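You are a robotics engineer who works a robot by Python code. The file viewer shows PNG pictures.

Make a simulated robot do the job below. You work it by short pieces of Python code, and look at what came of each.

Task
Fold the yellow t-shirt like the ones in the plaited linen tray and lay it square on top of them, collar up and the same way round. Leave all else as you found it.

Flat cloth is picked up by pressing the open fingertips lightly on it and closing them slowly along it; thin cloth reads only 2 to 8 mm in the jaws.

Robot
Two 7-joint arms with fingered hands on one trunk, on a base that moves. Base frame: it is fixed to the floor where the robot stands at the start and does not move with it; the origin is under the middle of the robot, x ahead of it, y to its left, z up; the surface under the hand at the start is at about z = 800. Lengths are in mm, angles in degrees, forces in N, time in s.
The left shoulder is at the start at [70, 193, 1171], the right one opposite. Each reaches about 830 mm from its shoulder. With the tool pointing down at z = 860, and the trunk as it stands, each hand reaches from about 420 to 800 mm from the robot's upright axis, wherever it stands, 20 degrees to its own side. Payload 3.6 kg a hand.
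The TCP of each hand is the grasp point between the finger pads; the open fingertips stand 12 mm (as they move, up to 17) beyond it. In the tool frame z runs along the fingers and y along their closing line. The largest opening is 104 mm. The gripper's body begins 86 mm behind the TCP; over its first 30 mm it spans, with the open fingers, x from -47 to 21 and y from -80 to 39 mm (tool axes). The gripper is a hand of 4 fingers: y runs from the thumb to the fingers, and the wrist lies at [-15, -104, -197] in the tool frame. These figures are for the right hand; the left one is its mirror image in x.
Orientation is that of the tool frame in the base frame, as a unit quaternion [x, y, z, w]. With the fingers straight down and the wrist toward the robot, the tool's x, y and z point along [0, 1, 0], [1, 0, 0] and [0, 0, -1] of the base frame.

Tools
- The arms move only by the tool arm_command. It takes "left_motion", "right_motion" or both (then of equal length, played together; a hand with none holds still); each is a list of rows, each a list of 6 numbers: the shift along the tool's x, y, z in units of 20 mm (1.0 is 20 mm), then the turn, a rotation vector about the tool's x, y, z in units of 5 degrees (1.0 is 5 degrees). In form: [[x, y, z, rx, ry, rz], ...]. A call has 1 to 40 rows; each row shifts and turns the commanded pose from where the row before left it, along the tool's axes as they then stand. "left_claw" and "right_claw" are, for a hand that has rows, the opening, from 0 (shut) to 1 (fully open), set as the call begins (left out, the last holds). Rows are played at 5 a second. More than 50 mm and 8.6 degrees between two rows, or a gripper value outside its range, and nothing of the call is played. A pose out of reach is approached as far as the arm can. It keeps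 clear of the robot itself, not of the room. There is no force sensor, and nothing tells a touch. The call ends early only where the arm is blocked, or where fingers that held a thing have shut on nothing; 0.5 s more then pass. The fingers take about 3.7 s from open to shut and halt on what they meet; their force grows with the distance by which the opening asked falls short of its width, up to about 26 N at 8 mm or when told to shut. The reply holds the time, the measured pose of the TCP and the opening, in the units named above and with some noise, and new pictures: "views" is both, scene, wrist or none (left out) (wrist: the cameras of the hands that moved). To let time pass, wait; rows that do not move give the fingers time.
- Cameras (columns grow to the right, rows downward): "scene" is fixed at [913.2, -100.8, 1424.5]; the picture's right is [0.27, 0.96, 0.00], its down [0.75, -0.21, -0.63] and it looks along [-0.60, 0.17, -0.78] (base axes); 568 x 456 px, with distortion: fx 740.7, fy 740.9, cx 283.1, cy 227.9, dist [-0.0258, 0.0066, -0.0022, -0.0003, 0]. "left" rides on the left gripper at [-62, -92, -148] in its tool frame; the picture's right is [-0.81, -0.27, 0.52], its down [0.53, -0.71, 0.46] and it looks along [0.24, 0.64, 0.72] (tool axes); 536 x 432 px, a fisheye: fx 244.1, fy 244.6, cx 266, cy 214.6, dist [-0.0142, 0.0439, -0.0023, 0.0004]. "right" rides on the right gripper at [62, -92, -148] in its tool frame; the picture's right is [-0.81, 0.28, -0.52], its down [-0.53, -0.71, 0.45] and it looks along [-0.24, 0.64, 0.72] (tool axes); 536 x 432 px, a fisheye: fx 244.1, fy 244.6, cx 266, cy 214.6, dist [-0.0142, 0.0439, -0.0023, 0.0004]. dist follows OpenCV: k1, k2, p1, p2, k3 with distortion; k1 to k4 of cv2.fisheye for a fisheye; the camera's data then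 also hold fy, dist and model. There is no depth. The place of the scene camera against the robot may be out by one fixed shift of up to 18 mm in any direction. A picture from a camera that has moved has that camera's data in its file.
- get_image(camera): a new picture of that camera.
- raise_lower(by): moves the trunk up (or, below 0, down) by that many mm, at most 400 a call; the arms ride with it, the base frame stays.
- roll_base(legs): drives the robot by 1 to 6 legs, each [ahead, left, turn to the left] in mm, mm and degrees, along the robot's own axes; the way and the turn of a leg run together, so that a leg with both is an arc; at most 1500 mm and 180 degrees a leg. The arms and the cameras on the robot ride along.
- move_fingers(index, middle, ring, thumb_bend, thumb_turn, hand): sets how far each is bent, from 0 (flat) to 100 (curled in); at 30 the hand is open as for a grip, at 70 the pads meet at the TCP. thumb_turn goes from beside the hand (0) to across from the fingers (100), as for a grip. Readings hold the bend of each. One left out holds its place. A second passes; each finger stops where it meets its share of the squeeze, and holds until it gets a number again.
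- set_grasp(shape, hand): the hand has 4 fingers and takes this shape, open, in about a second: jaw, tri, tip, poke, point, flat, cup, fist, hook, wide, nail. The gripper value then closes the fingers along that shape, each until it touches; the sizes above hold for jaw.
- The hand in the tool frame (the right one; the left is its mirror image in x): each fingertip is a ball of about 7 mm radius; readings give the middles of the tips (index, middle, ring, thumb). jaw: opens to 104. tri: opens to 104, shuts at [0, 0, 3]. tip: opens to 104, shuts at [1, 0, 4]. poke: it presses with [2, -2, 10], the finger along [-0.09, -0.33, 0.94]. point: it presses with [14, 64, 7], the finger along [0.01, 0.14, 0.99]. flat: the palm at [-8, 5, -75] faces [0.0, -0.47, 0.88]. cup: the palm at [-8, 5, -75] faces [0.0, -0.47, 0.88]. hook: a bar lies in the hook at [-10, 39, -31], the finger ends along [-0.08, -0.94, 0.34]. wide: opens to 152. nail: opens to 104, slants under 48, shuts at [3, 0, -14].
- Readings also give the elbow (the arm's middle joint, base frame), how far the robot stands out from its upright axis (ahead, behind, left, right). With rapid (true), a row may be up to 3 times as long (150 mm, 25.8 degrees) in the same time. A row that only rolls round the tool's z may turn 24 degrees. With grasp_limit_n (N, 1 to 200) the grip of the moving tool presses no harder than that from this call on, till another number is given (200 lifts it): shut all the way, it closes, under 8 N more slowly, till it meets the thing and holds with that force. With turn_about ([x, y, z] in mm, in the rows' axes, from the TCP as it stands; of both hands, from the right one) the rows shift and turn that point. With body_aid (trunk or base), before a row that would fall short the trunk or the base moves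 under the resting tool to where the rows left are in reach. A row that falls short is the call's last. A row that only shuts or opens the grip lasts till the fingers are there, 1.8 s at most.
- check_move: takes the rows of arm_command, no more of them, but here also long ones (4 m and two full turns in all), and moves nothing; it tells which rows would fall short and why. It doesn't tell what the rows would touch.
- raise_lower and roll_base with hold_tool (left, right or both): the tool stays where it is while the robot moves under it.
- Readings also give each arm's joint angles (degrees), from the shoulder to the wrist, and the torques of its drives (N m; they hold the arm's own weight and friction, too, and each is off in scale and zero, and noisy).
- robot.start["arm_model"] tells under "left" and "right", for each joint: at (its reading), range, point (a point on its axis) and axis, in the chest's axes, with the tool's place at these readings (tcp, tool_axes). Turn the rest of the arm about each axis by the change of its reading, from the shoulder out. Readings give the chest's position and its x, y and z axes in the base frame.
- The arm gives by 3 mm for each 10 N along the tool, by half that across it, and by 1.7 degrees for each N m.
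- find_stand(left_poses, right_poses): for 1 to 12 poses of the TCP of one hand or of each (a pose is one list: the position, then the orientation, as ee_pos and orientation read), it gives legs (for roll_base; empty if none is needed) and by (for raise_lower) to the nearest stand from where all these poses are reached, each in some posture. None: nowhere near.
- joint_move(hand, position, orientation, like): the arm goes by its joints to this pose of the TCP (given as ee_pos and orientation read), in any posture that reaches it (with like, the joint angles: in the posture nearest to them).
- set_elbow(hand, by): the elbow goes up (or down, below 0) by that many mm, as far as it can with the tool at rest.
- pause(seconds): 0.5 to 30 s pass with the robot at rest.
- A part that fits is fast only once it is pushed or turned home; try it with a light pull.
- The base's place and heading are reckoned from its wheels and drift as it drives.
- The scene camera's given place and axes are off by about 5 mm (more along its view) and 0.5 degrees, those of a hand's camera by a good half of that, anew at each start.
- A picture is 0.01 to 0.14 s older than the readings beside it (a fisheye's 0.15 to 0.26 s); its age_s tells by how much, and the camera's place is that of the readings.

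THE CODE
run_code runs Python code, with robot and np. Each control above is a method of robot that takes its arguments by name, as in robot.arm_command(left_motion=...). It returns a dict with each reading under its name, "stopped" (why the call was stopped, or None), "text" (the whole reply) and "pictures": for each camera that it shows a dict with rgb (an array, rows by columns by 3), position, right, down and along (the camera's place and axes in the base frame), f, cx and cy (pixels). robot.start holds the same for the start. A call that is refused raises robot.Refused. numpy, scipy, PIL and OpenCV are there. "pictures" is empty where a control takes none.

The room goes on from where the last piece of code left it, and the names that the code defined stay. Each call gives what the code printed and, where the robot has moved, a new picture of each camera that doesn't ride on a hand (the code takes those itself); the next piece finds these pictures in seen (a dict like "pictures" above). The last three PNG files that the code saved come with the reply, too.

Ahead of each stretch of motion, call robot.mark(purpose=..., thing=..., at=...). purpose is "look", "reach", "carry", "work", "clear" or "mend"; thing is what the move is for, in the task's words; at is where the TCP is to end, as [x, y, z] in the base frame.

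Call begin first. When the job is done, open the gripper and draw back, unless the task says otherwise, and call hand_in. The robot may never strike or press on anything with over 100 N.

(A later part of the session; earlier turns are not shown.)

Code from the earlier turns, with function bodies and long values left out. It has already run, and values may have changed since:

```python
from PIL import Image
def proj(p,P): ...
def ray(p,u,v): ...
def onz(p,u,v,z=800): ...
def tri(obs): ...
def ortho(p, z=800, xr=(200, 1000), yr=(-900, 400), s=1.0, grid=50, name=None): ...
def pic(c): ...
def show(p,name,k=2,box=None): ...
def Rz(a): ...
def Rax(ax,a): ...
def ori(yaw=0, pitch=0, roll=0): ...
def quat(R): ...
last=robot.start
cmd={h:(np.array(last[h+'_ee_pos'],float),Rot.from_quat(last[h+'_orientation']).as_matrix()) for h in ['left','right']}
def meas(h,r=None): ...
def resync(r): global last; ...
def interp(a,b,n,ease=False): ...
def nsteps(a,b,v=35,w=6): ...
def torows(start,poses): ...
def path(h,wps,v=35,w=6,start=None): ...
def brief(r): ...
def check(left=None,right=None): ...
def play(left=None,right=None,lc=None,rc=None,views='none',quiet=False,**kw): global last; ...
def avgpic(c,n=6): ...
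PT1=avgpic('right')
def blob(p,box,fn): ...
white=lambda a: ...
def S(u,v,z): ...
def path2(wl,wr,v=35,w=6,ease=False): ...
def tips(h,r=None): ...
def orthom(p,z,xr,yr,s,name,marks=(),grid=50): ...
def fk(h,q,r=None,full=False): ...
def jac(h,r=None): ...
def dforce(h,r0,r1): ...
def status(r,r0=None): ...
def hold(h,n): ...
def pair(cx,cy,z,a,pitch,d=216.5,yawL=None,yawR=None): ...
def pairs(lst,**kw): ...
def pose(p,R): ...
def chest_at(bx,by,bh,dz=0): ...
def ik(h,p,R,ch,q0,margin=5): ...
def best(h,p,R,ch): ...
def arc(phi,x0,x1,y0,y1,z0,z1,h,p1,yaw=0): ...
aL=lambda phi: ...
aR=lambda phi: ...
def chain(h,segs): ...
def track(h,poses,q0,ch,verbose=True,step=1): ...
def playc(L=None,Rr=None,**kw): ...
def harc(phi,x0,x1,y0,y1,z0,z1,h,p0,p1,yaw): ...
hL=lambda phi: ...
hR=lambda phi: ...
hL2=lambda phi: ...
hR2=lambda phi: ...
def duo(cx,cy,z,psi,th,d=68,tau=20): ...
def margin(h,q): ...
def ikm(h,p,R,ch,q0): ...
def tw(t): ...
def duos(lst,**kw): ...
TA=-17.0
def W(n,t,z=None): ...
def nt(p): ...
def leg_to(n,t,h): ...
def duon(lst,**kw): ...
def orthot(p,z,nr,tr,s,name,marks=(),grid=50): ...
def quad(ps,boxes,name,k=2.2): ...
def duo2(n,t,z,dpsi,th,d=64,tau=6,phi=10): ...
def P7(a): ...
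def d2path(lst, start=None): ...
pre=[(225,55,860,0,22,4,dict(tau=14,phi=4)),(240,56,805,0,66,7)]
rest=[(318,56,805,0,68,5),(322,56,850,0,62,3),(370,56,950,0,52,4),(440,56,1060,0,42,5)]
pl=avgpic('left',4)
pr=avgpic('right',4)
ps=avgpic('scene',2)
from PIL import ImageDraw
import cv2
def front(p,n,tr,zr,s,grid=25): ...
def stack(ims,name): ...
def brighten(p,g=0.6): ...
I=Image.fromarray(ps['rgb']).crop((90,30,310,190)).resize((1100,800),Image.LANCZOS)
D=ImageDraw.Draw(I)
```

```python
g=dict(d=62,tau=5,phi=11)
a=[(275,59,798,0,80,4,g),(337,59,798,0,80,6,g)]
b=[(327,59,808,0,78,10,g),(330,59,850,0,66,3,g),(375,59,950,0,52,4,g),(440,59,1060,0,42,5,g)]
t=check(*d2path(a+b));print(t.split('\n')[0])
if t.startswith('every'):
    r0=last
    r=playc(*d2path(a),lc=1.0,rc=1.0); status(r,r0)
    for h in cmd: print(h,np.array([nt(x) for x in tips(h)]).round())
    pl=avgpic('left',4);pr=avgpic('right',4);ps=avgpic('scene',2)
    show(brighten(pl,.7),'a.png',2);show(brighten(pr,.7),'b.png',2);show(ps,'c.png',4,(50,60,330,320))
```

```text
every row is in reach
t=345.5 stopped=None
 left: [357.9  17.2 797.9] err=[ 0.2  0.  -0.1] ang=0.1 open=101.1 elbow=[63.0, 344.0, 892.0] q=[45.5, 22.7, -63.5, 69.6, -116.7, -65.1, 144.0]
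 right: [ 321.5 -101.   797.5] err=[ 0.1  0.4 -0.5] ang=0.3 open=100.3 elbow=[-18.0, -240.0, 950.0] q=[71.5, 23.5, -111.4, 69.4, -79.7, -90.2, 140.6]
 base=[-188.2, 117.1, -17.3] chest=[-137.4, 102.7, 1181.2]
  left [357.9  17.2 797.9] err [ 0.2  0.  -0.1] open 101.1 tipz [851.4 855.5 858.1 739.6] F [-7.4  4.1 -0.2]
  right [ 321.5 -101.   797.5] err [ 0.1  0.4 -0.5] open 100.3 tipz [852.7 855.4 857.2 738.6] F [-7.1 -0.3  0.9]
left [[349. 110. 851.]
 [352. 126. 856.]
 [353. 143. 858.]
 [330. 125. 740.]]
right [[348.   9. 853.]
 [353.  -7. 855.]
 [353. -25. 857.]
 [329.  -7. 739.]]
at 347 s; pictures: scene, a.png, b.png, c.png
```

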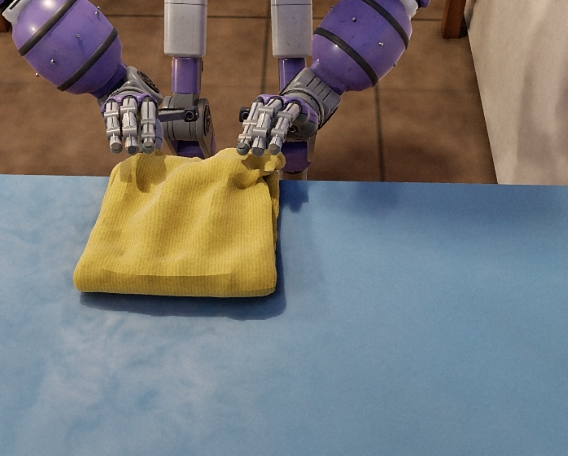

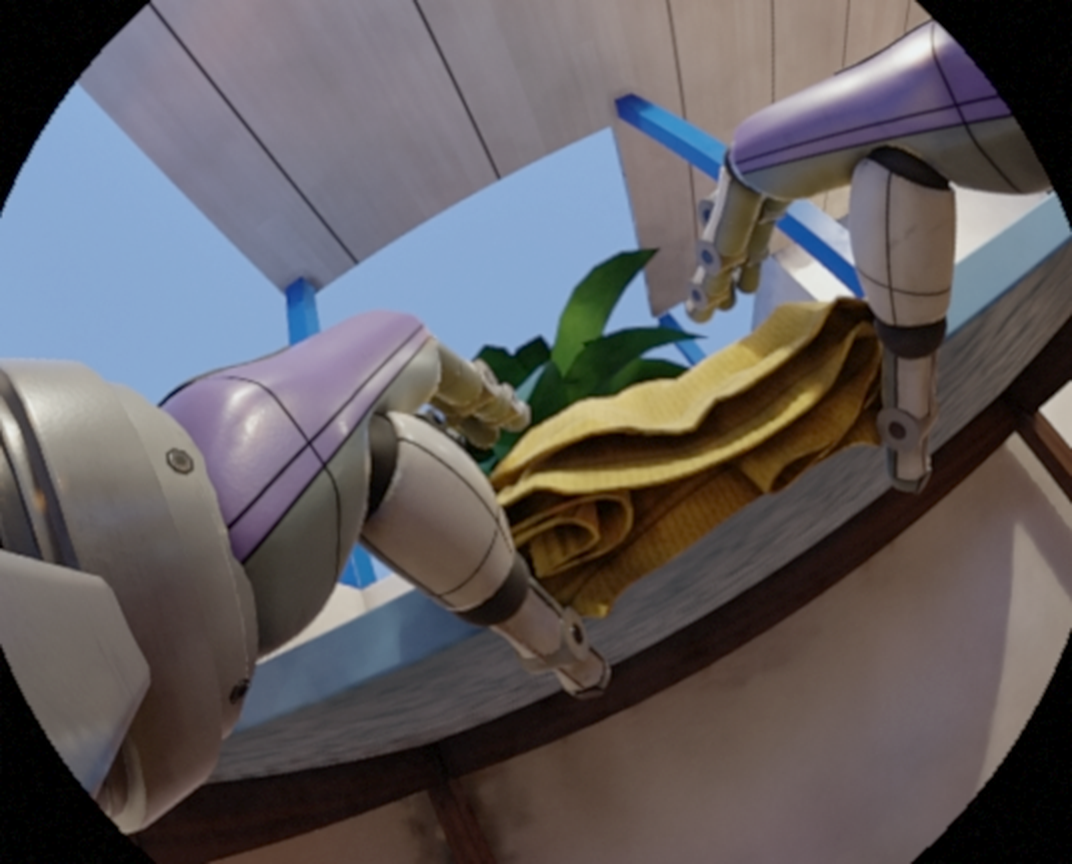

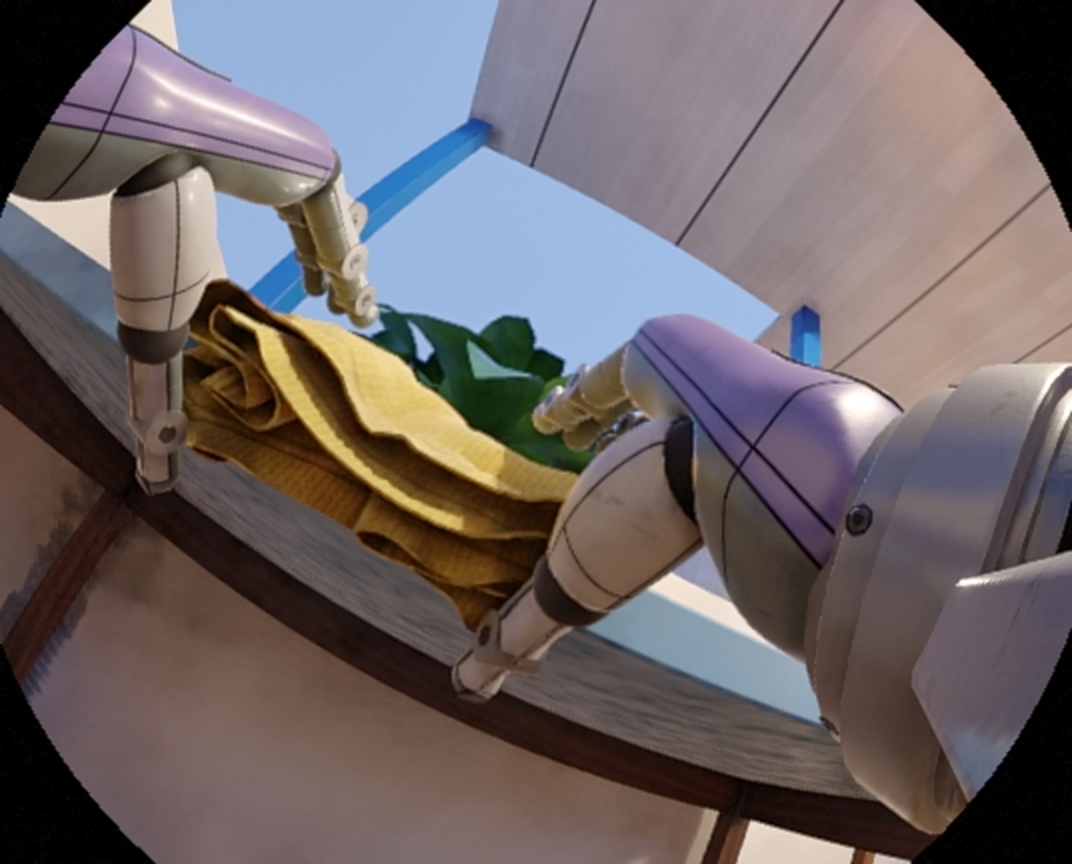

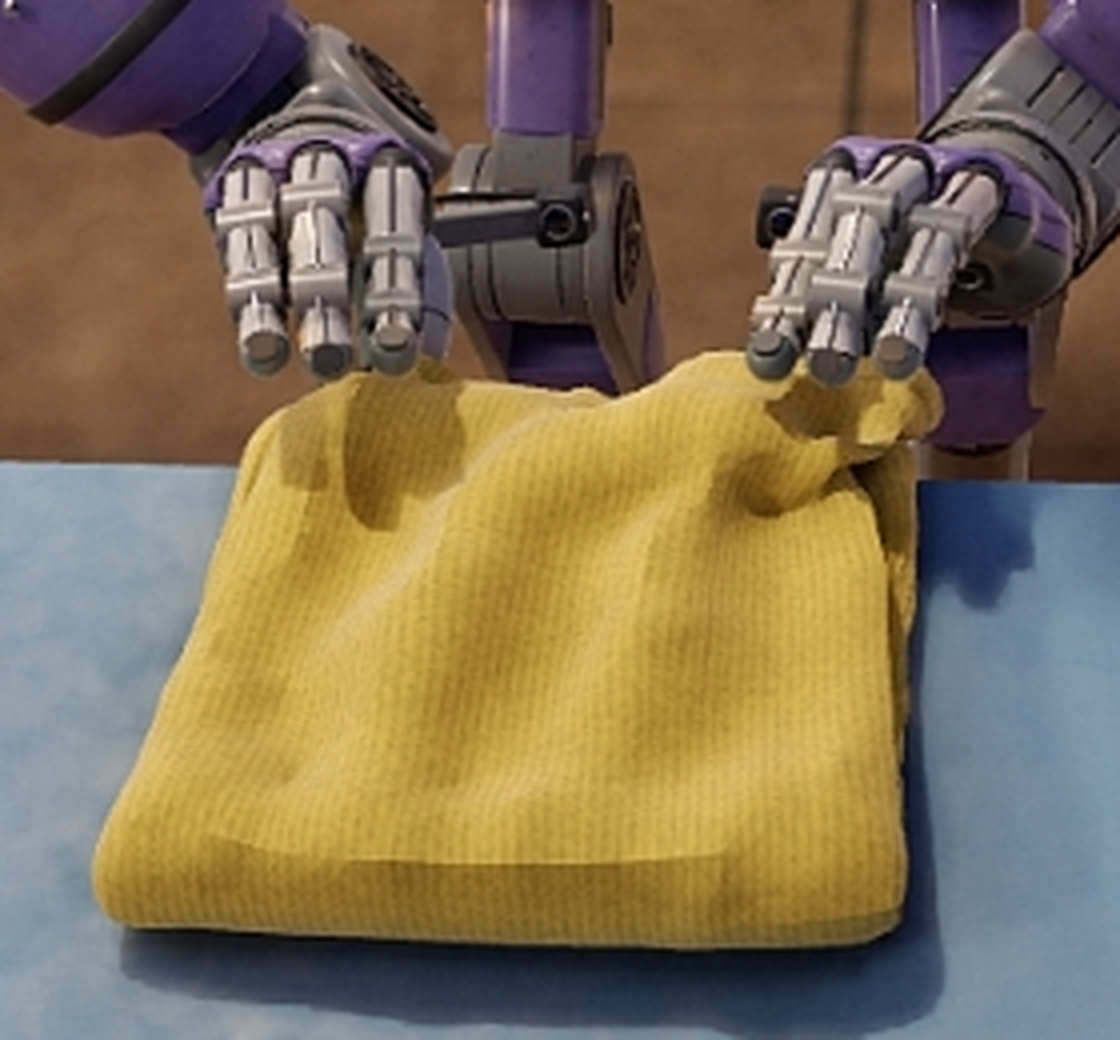

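```python
print(nt(pl['position']),nt(pr['position']))
stack([front(brighten(pl),335,(-250,350),(725,860),1.8),front(brighten(pr),335,(-250,350),(725,860),1.8)],'a.png')
stack([front(brighten(pl),315,(-50,170),(725,840),4.5),front(brighten(pr),315,(-50,170),(725,840),4.5)],'b.png')
```

```text
[166.42070813  97.90990325 728.75      ] [166.04186643  20.90959333 729.5       ]
at 347 s; pictures: a.png, b.png
```

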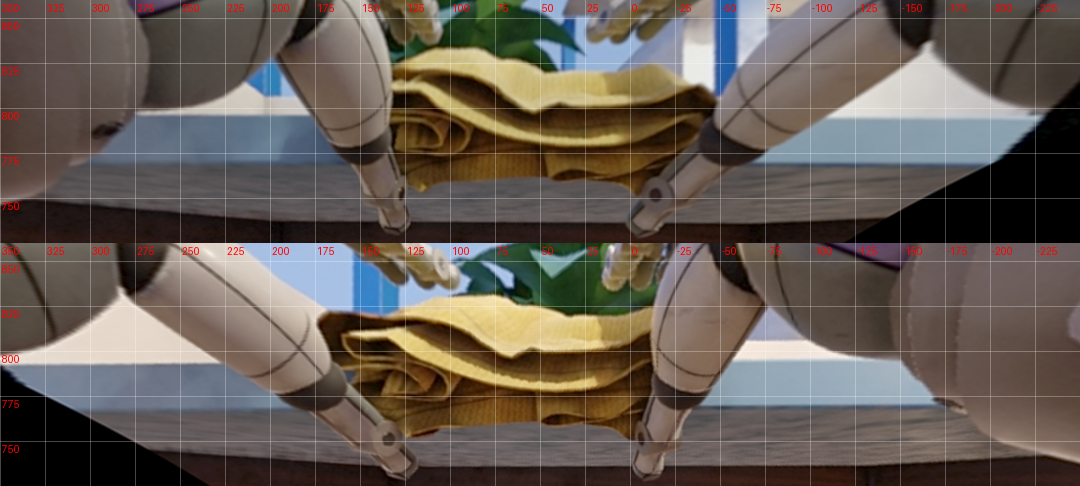

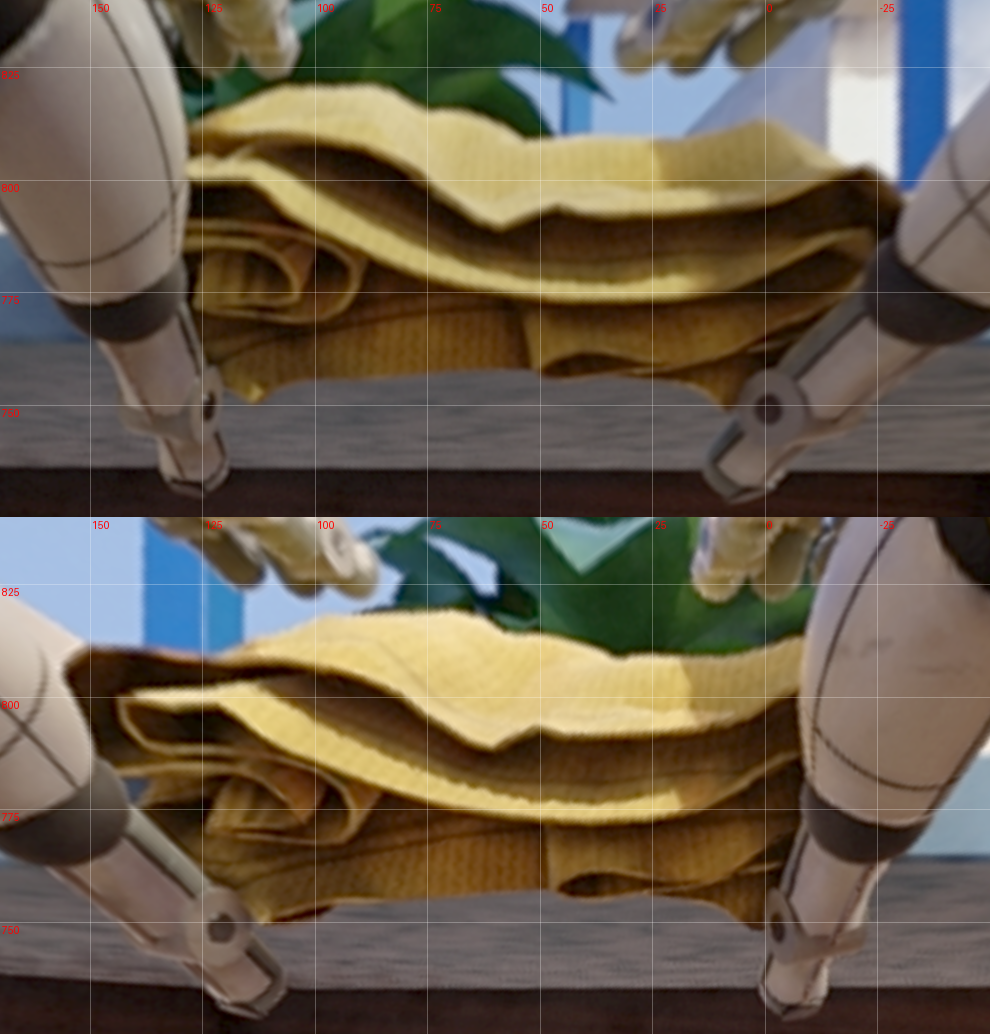

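```python
r0=last
L,Rr=d2path([(339,59,798,0,80,2,g),(335,59,801,0,80,6,g),(331,59,809,0,79,10,g),(331,59,809,0,79,4,g)])
r=playc(L,Rr,lc=0,rc=0); status(r,r0)
for h in cmd: print(h,np.array([nt(x) for x in tips(h)]).round())
pl=avgpic('left',3);pr=avgpic('right',3);ps=avgpic('scene',2)
show(brighten(pl,.7),'a.png',2);show(brighten(pr,.7),'b.png',2);show(ps,'c.png',4,(50,60,330,320))
```

```text
t=355.0 stopped=None
 left: [352.5  19.5 810.6] err=[0.6 0.6 1.6] ang=0.4 open=0.0 elbow=[59.0, 357.0, 894.0] q=[44.2, 24.9, -62.5, 75.5, -115.0, -62.8, 140.7]
 right: [ 315.9 -100.   810.1] err=[ 0.2 -0.4  1.1] ang=0.3 open=9.5 elbow=[-18.0, -252.0, 959.0] q=[73.4, 25.7, -112.6, 75.3, -78.5, -90.6, 137.5]
 base=[-188.1, 117.1, -17.3] chest=[-137.9, 102.9, 1181.2]
  left [352.5  19.5 810.6] err [0.6 0.6 1.6] open 0.0 tipz [816.3 814.8 811.5 798.8] F [ 1.1 -1.4  4.2]
  right [ 315.9 -100.   810.1] err [ 0.2 -0.4  1.1] open 9.5 tipz [822.7 815.  819.2 802.7] F [-0.4  0.5  2.3]
left [[336. 114. 816.]
 [339. 132. 815.]
 [338. 149. 811.]
 [332. 122. 799.]]
right [[334.   4. 823.]
 [341. -15. 815.]
 [340. -29. 819.]
 [330.  -1. 803.]]
at 356 s; pictures: scene, a.png, b.png, c.png
```

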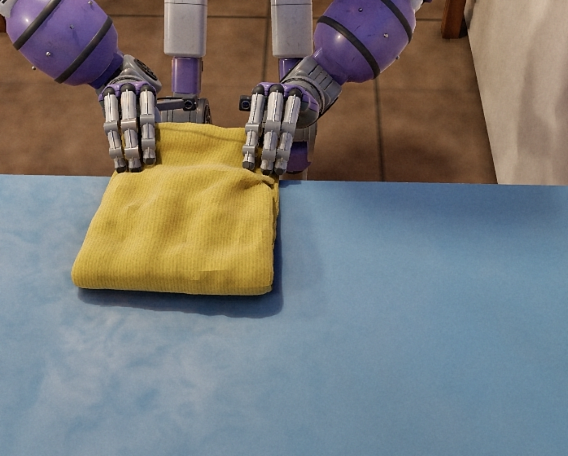

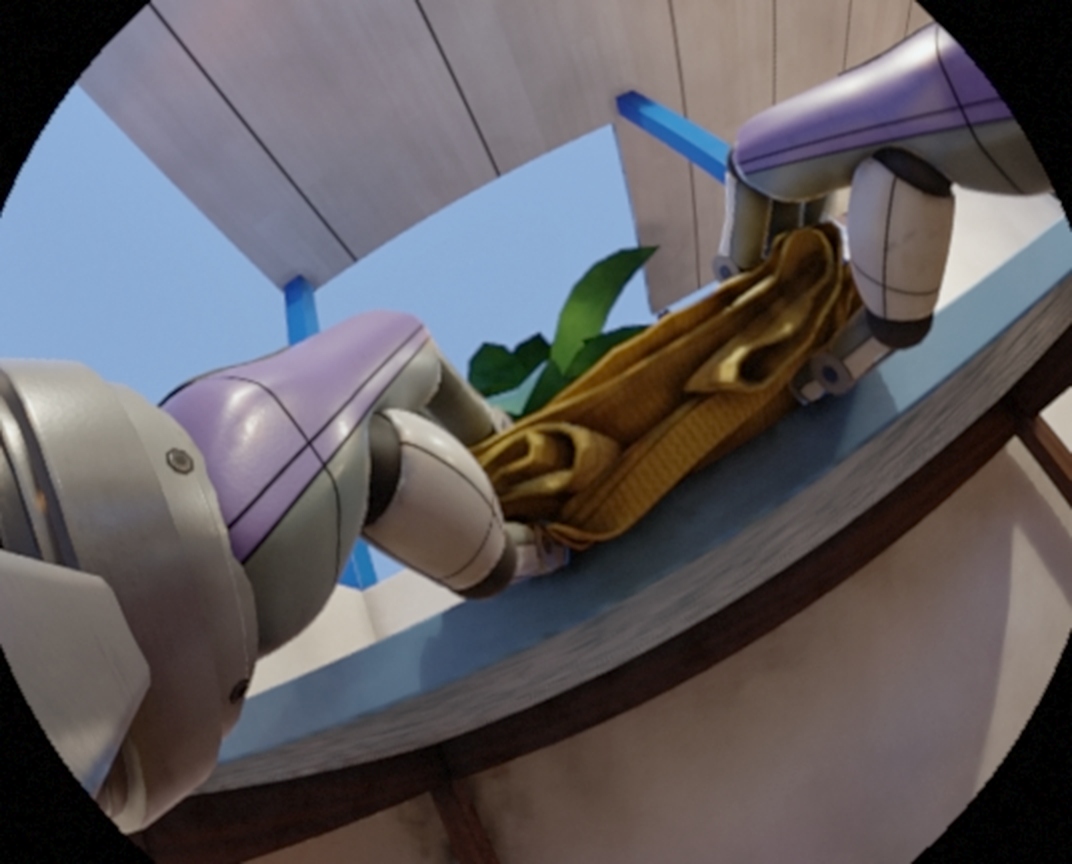

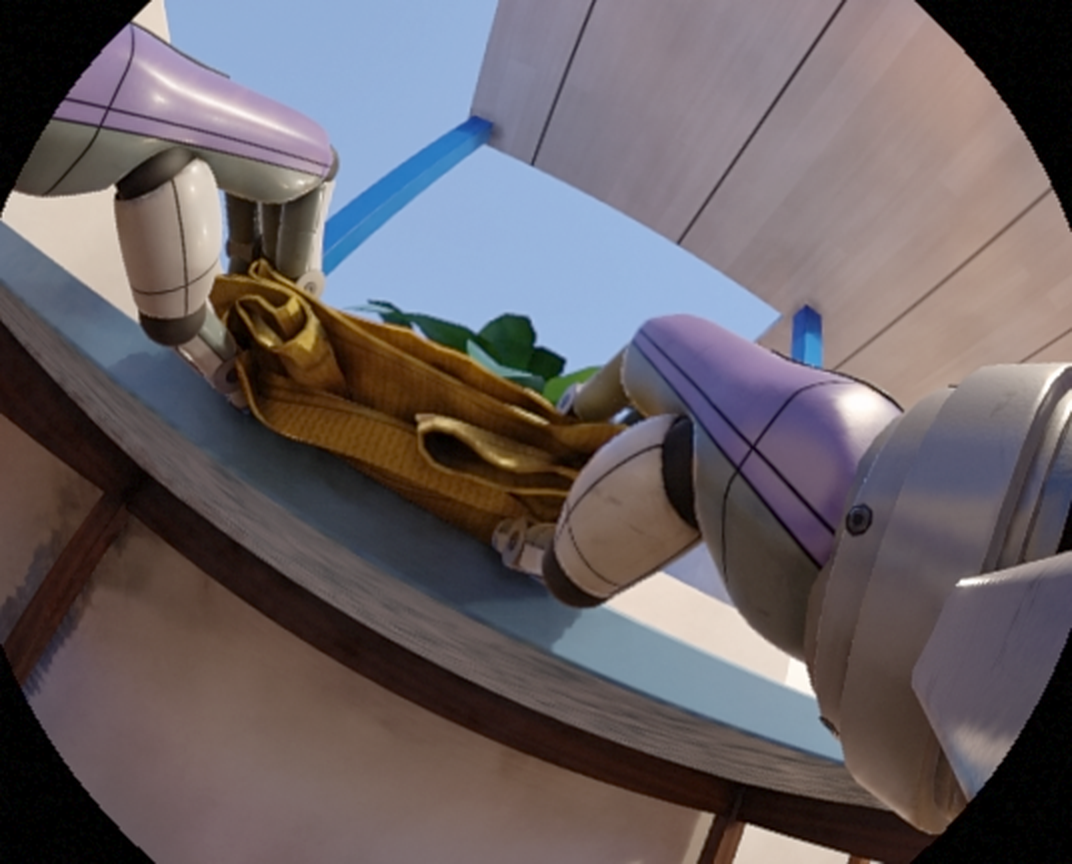

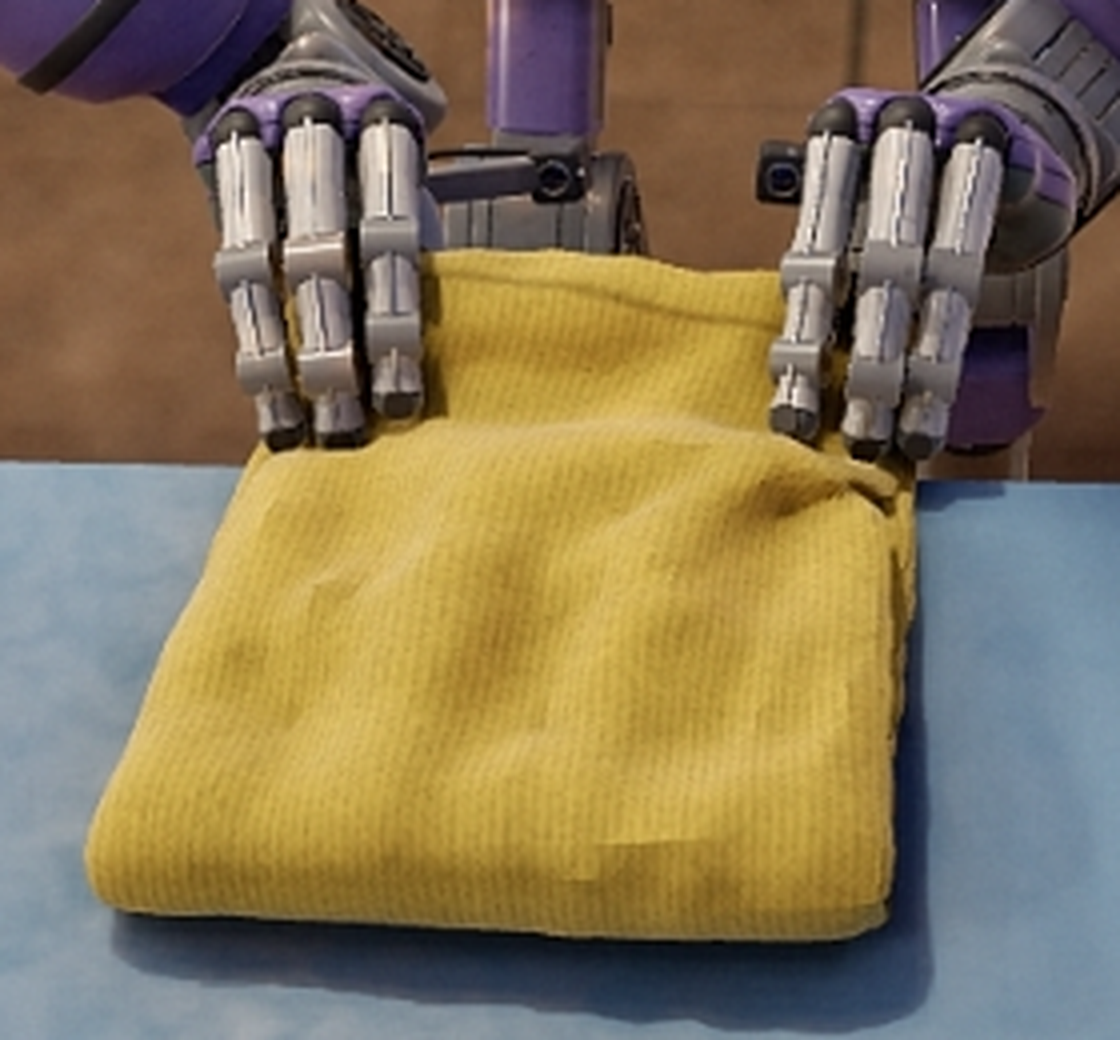

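```python
robot.mark(purpose='carry',thing='yellow t-shirt: to the plaited linen tray',at=W(885,-548,860).tolist())
L,Rr=d2path([(333,59,835,0,73,3,g),(350,59,890,0,62,4,g)])
r=playc(L,Rr)
pl=avgpic('left',3);pr=avgpic('right',3);ps=avgpic('scene',2)
show(brighten(pl,.7),'a.png',3,(170,100,536,400));show(brighten(pr,.7),'b.png',3,(0,100,366,400));show(ps,'c.png',4,(50,40,330,320))
```

```text
t=357.4 stopped=None
 left: [370.4  13.7 889.6] err=[ 0.3  0.3 -0.4] ang=0.3 open=0.0 elbow=[55.0, 394.0, 905.0] q=[40.6, 31.1, -48.1, 107.2, -73.3, -38.5, 100.0]
 right: [ 334.2 -105.3  889.6] err=[ 0.4 -0.1 -0.4] ang=0.2 open=9.1 elbow=[-23.0, -317.0, 1026.0] q=[85.6, 39.1, -107.0, 106.9, -56.6, -75.2, 119.7]
 base=[-188.2, 117.1, -17.3] chest=[-137.3, 102.7, 1181.1]
at 358 s; pictures: scene, a.png, b.png, c.png
```

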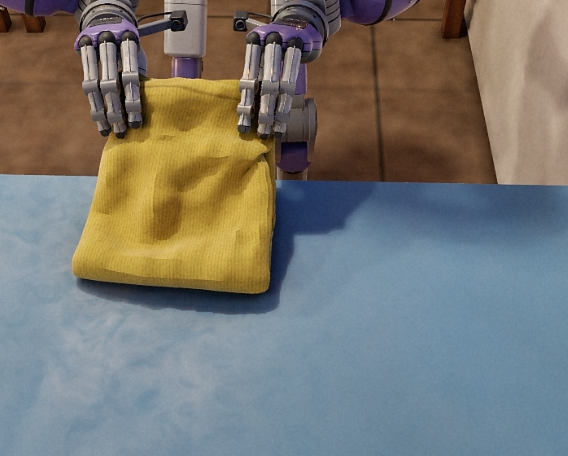

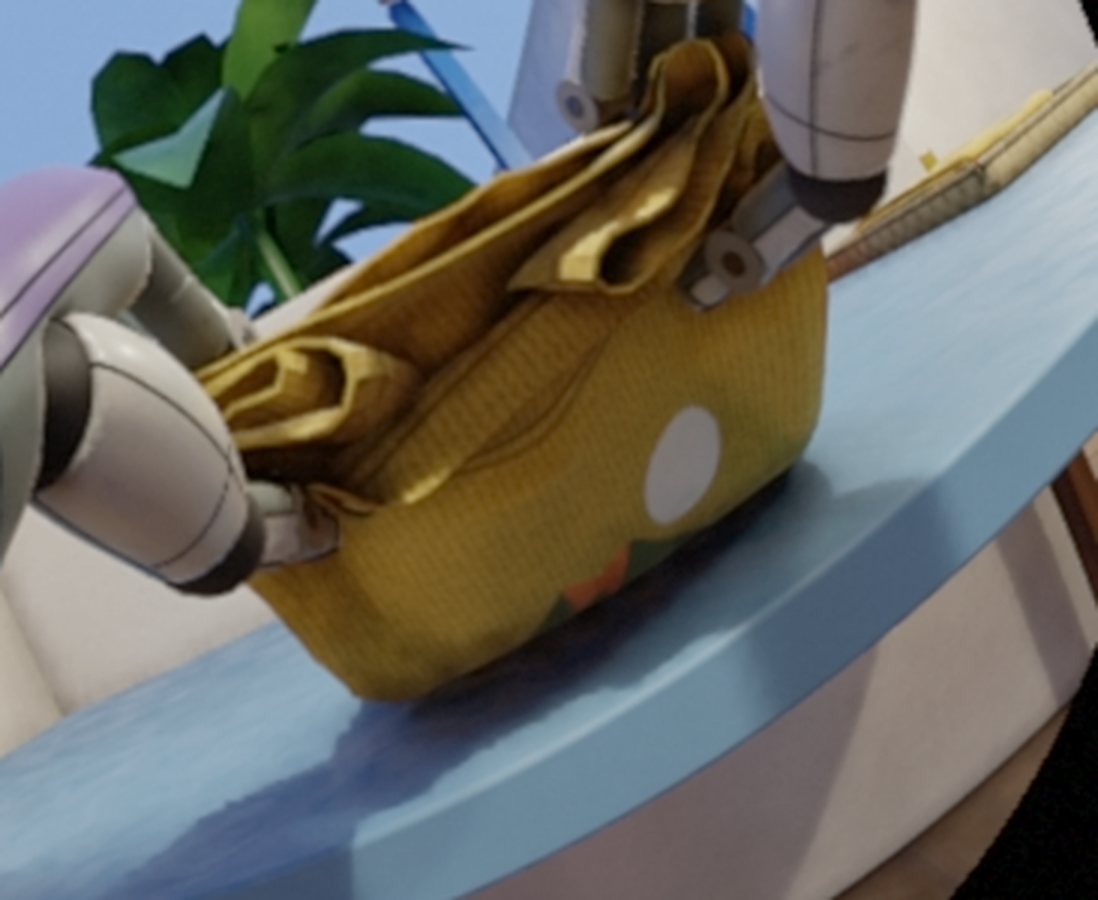

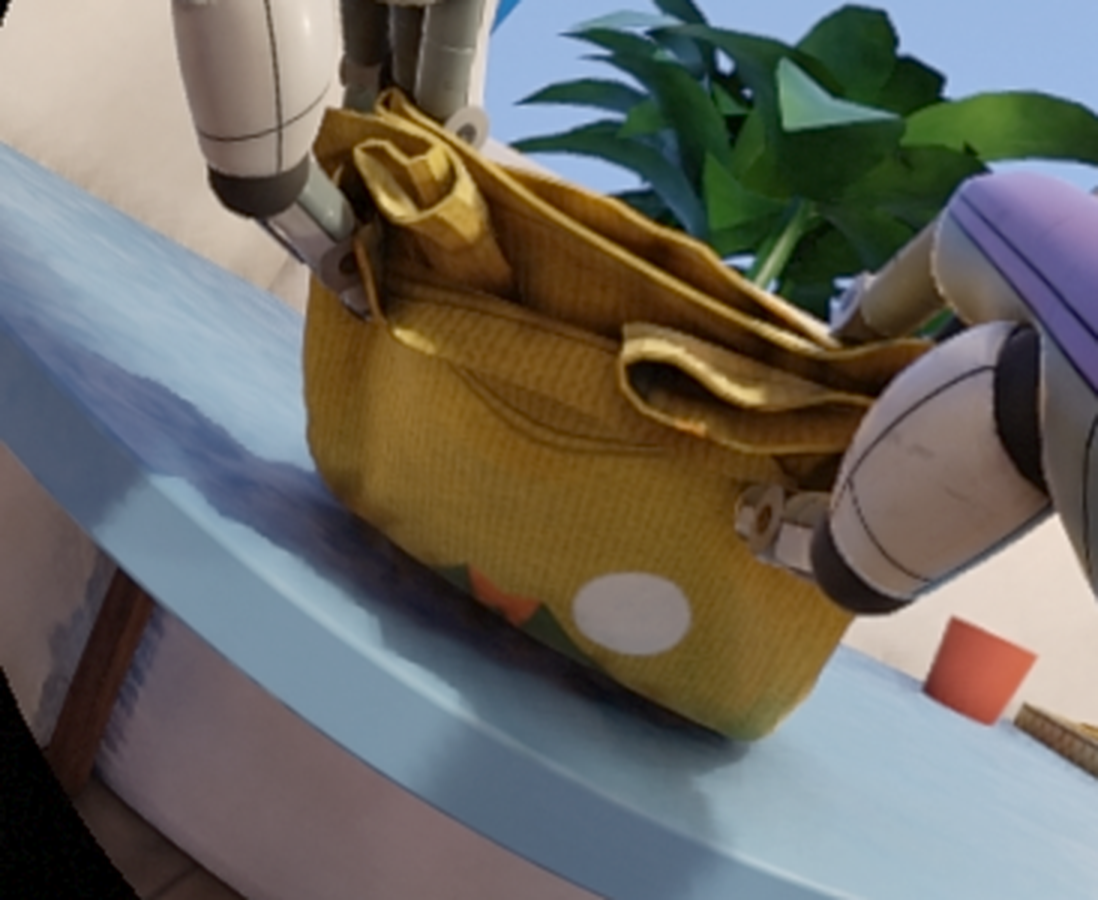

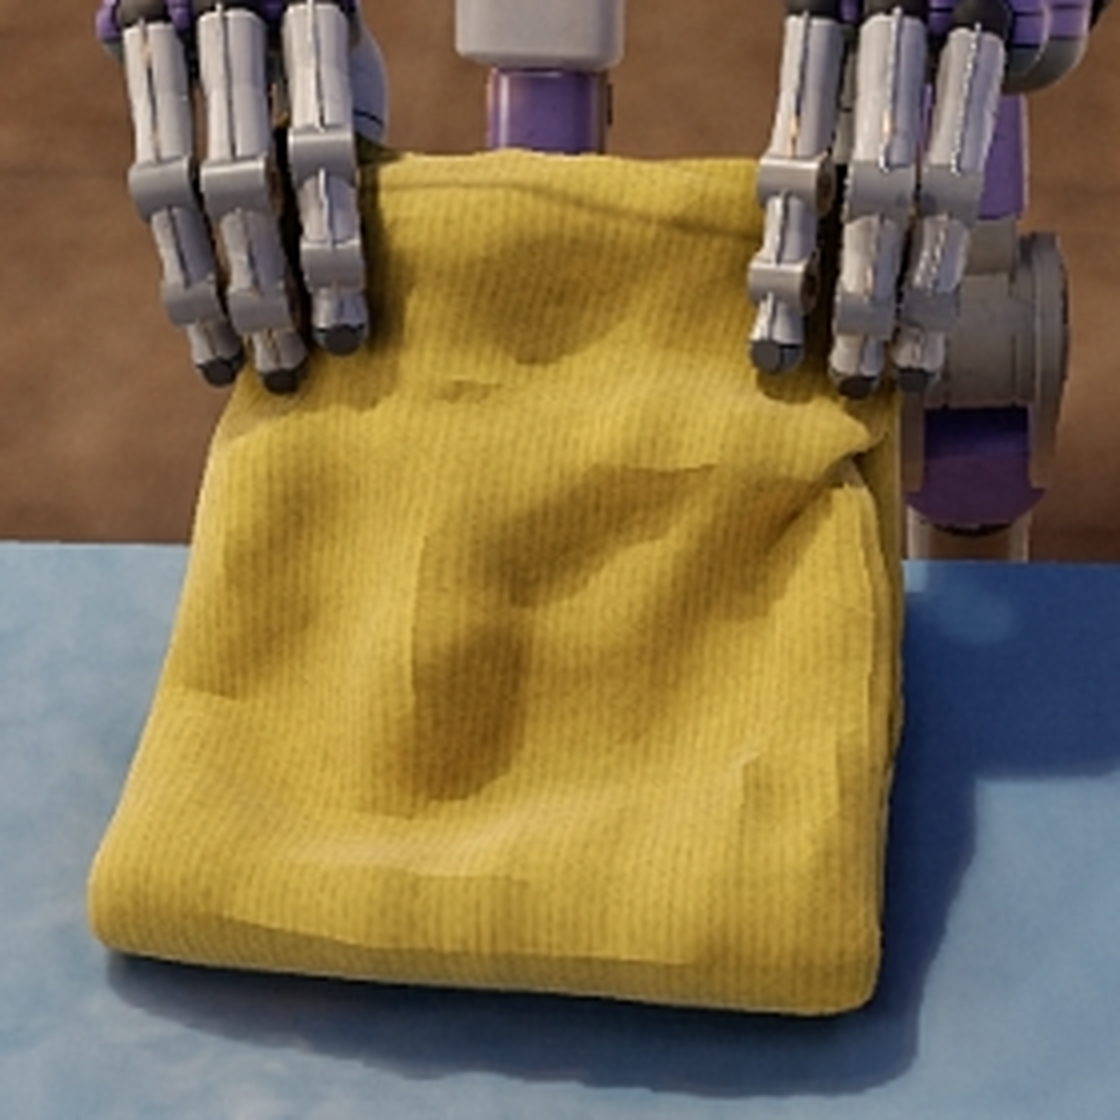

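```python
L,Rr=d2path([(385,59,945,0,52,3,g),(435,59,990,0,42,4,g),(455,59,1035,0,32,4,g),(435,59,1090,0,22,5,g)])
r=playc(L,Rr)
pl=avgpic('left',3);pr=avgpic('right',3);ps=avgpic('scene',2)
show(pl,'a.png',2);show(pr,'b.png',2);show(ps,'c.png',2)
```

```text
t=362.0 stopped=None
 left: [ 452.4  -11.1 1089.1] err=[ 1.   0.4 -0.9] ang=0.2 open=0.0 elbow=[232.0, 336.0, 1084.0] q=[95.8, 30.5, -49.8, 102.4, 33.6, -75.4, 50.5]
 right: [ 416.  -130.  1089.8] err=[ 0.9  0.1 -0.2] ang=0.3 open=9.1 elbow=[17.0, -325.0, 1235.0] q=[132.8, 38.3, -99.7, 102.0, 46.8, -53.4, 78.5]
 base=[-188.2, 117.1, -17.3] chest=[-137.2, 102.7, 1181.1]
at 363 s; pictures: scene, a.png, b.png, c.png
```

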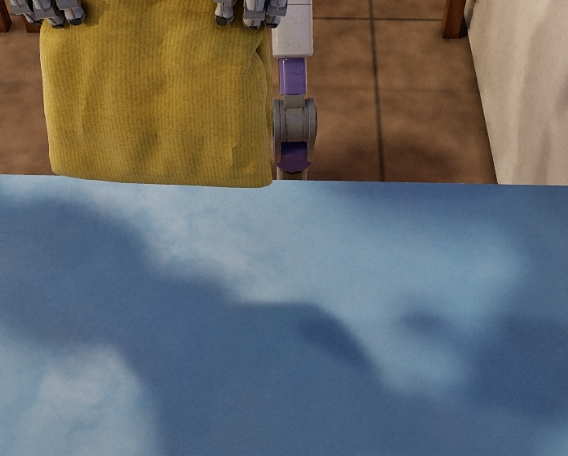

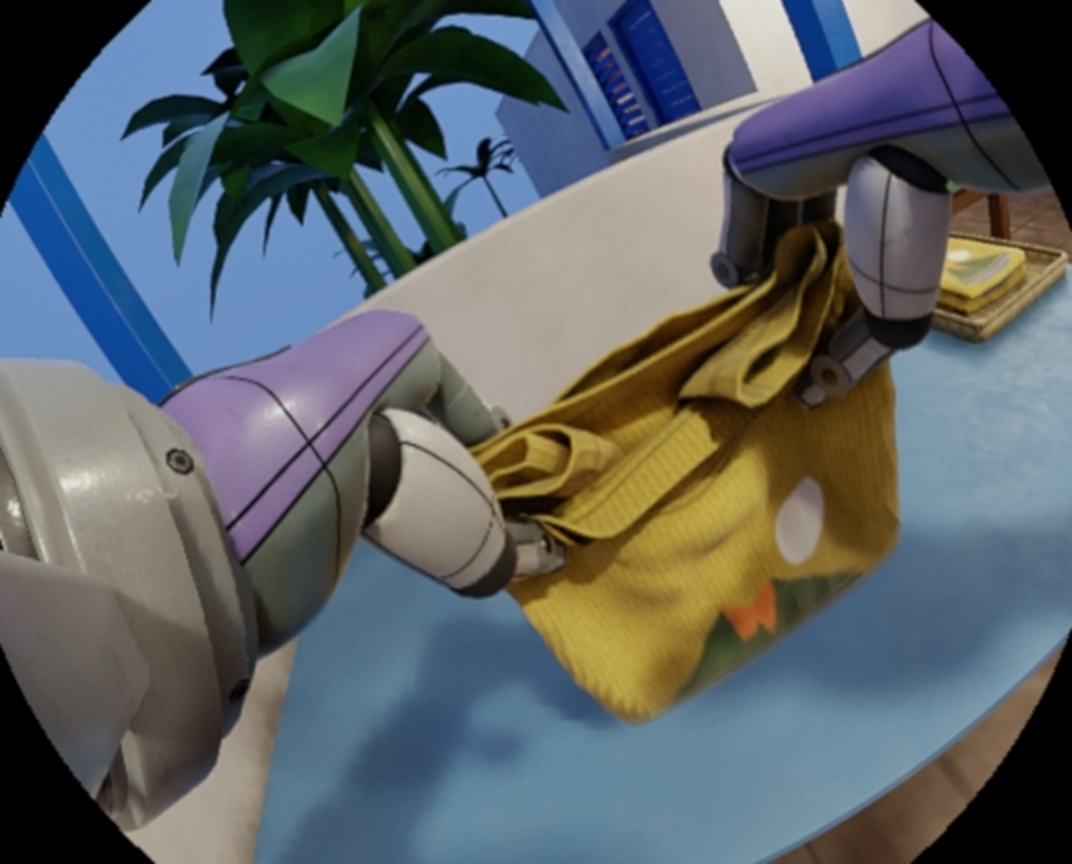

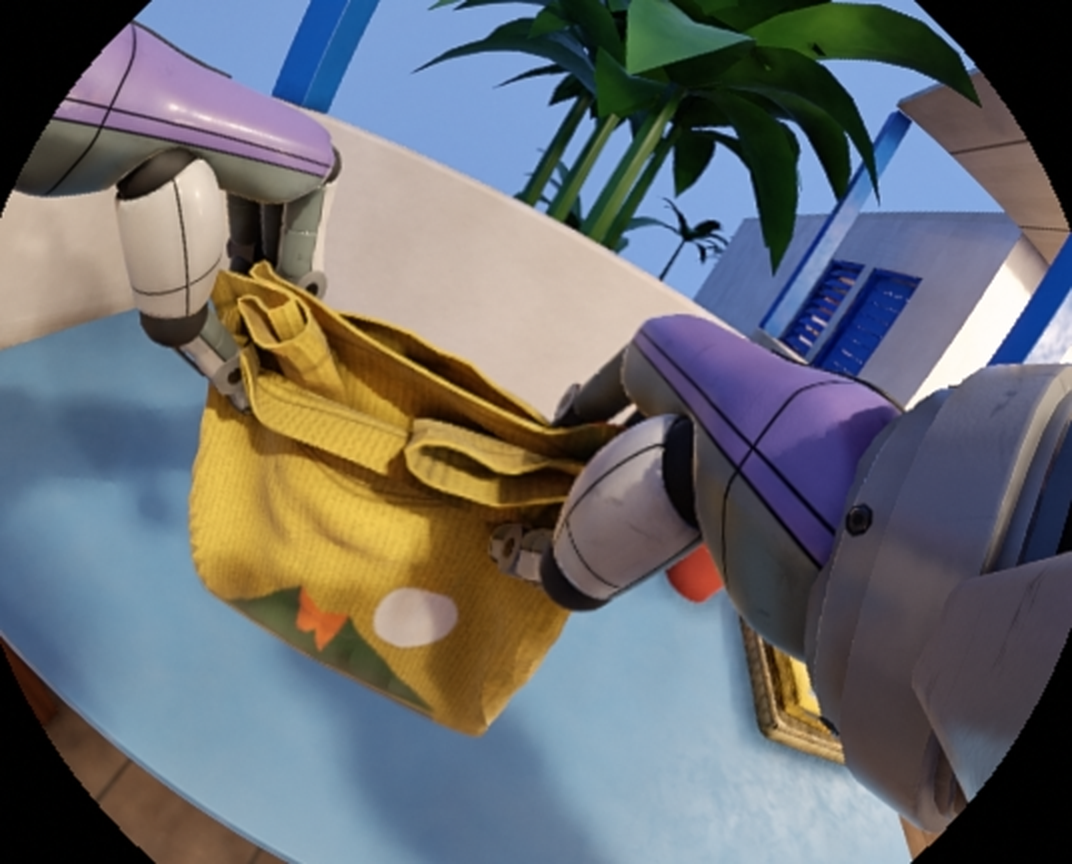

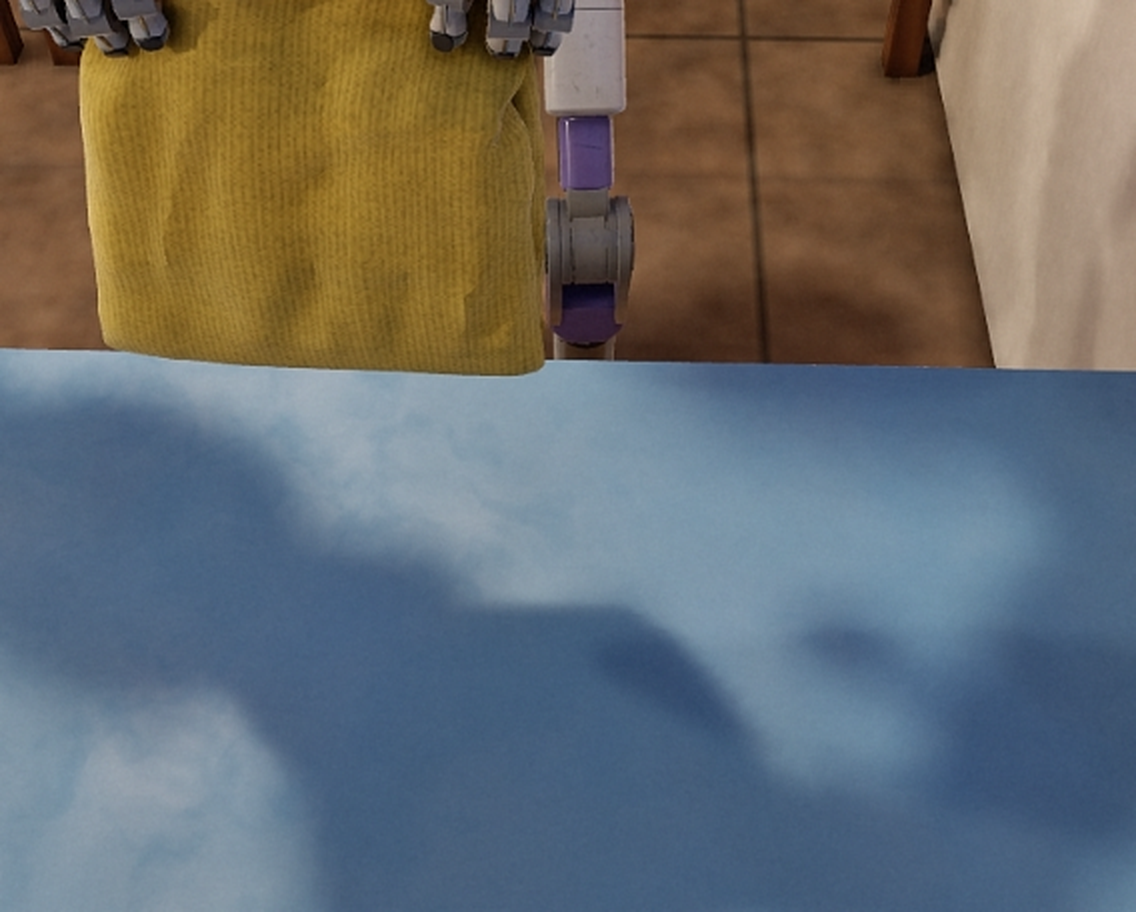

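```python
def side(ims,name):
    I=Image.new('RGB',(sum(m.size[0] for m in ims),max(m.size[1] for m in ims)));x=0
    for m in ims: I.paste(m,(x,0));x+=m.size[0]
    I.save(name)
pss=dict(ps);pss['position']=ps['position']+W(10,-2.5,0)
side([front(pl,432,(-70,180),(860,1140),2.2),front(pr,432,(-70,180),(860,1140),2.2),front(pss,448,(-70,180),(860,1140),2.2)],'a.png')
orthot(pl,839,(600,1000),(-800,-400),2.2,'b.png')
orthot(PT1,839,(600,1000),(-800,-400),2.2,'c.png')
print(nt(pl['position']),nt([590,-818,0]),nt([479,-790,0]))
```

```text
[ 286.28659805   98.92463686 1197.1       ] [ 803.37986048 -609.75798459    0.        ] [ 689.04362484 -615.43471065    0.        ]
at 363 s; pictures: a.png, b.png, c.png
```

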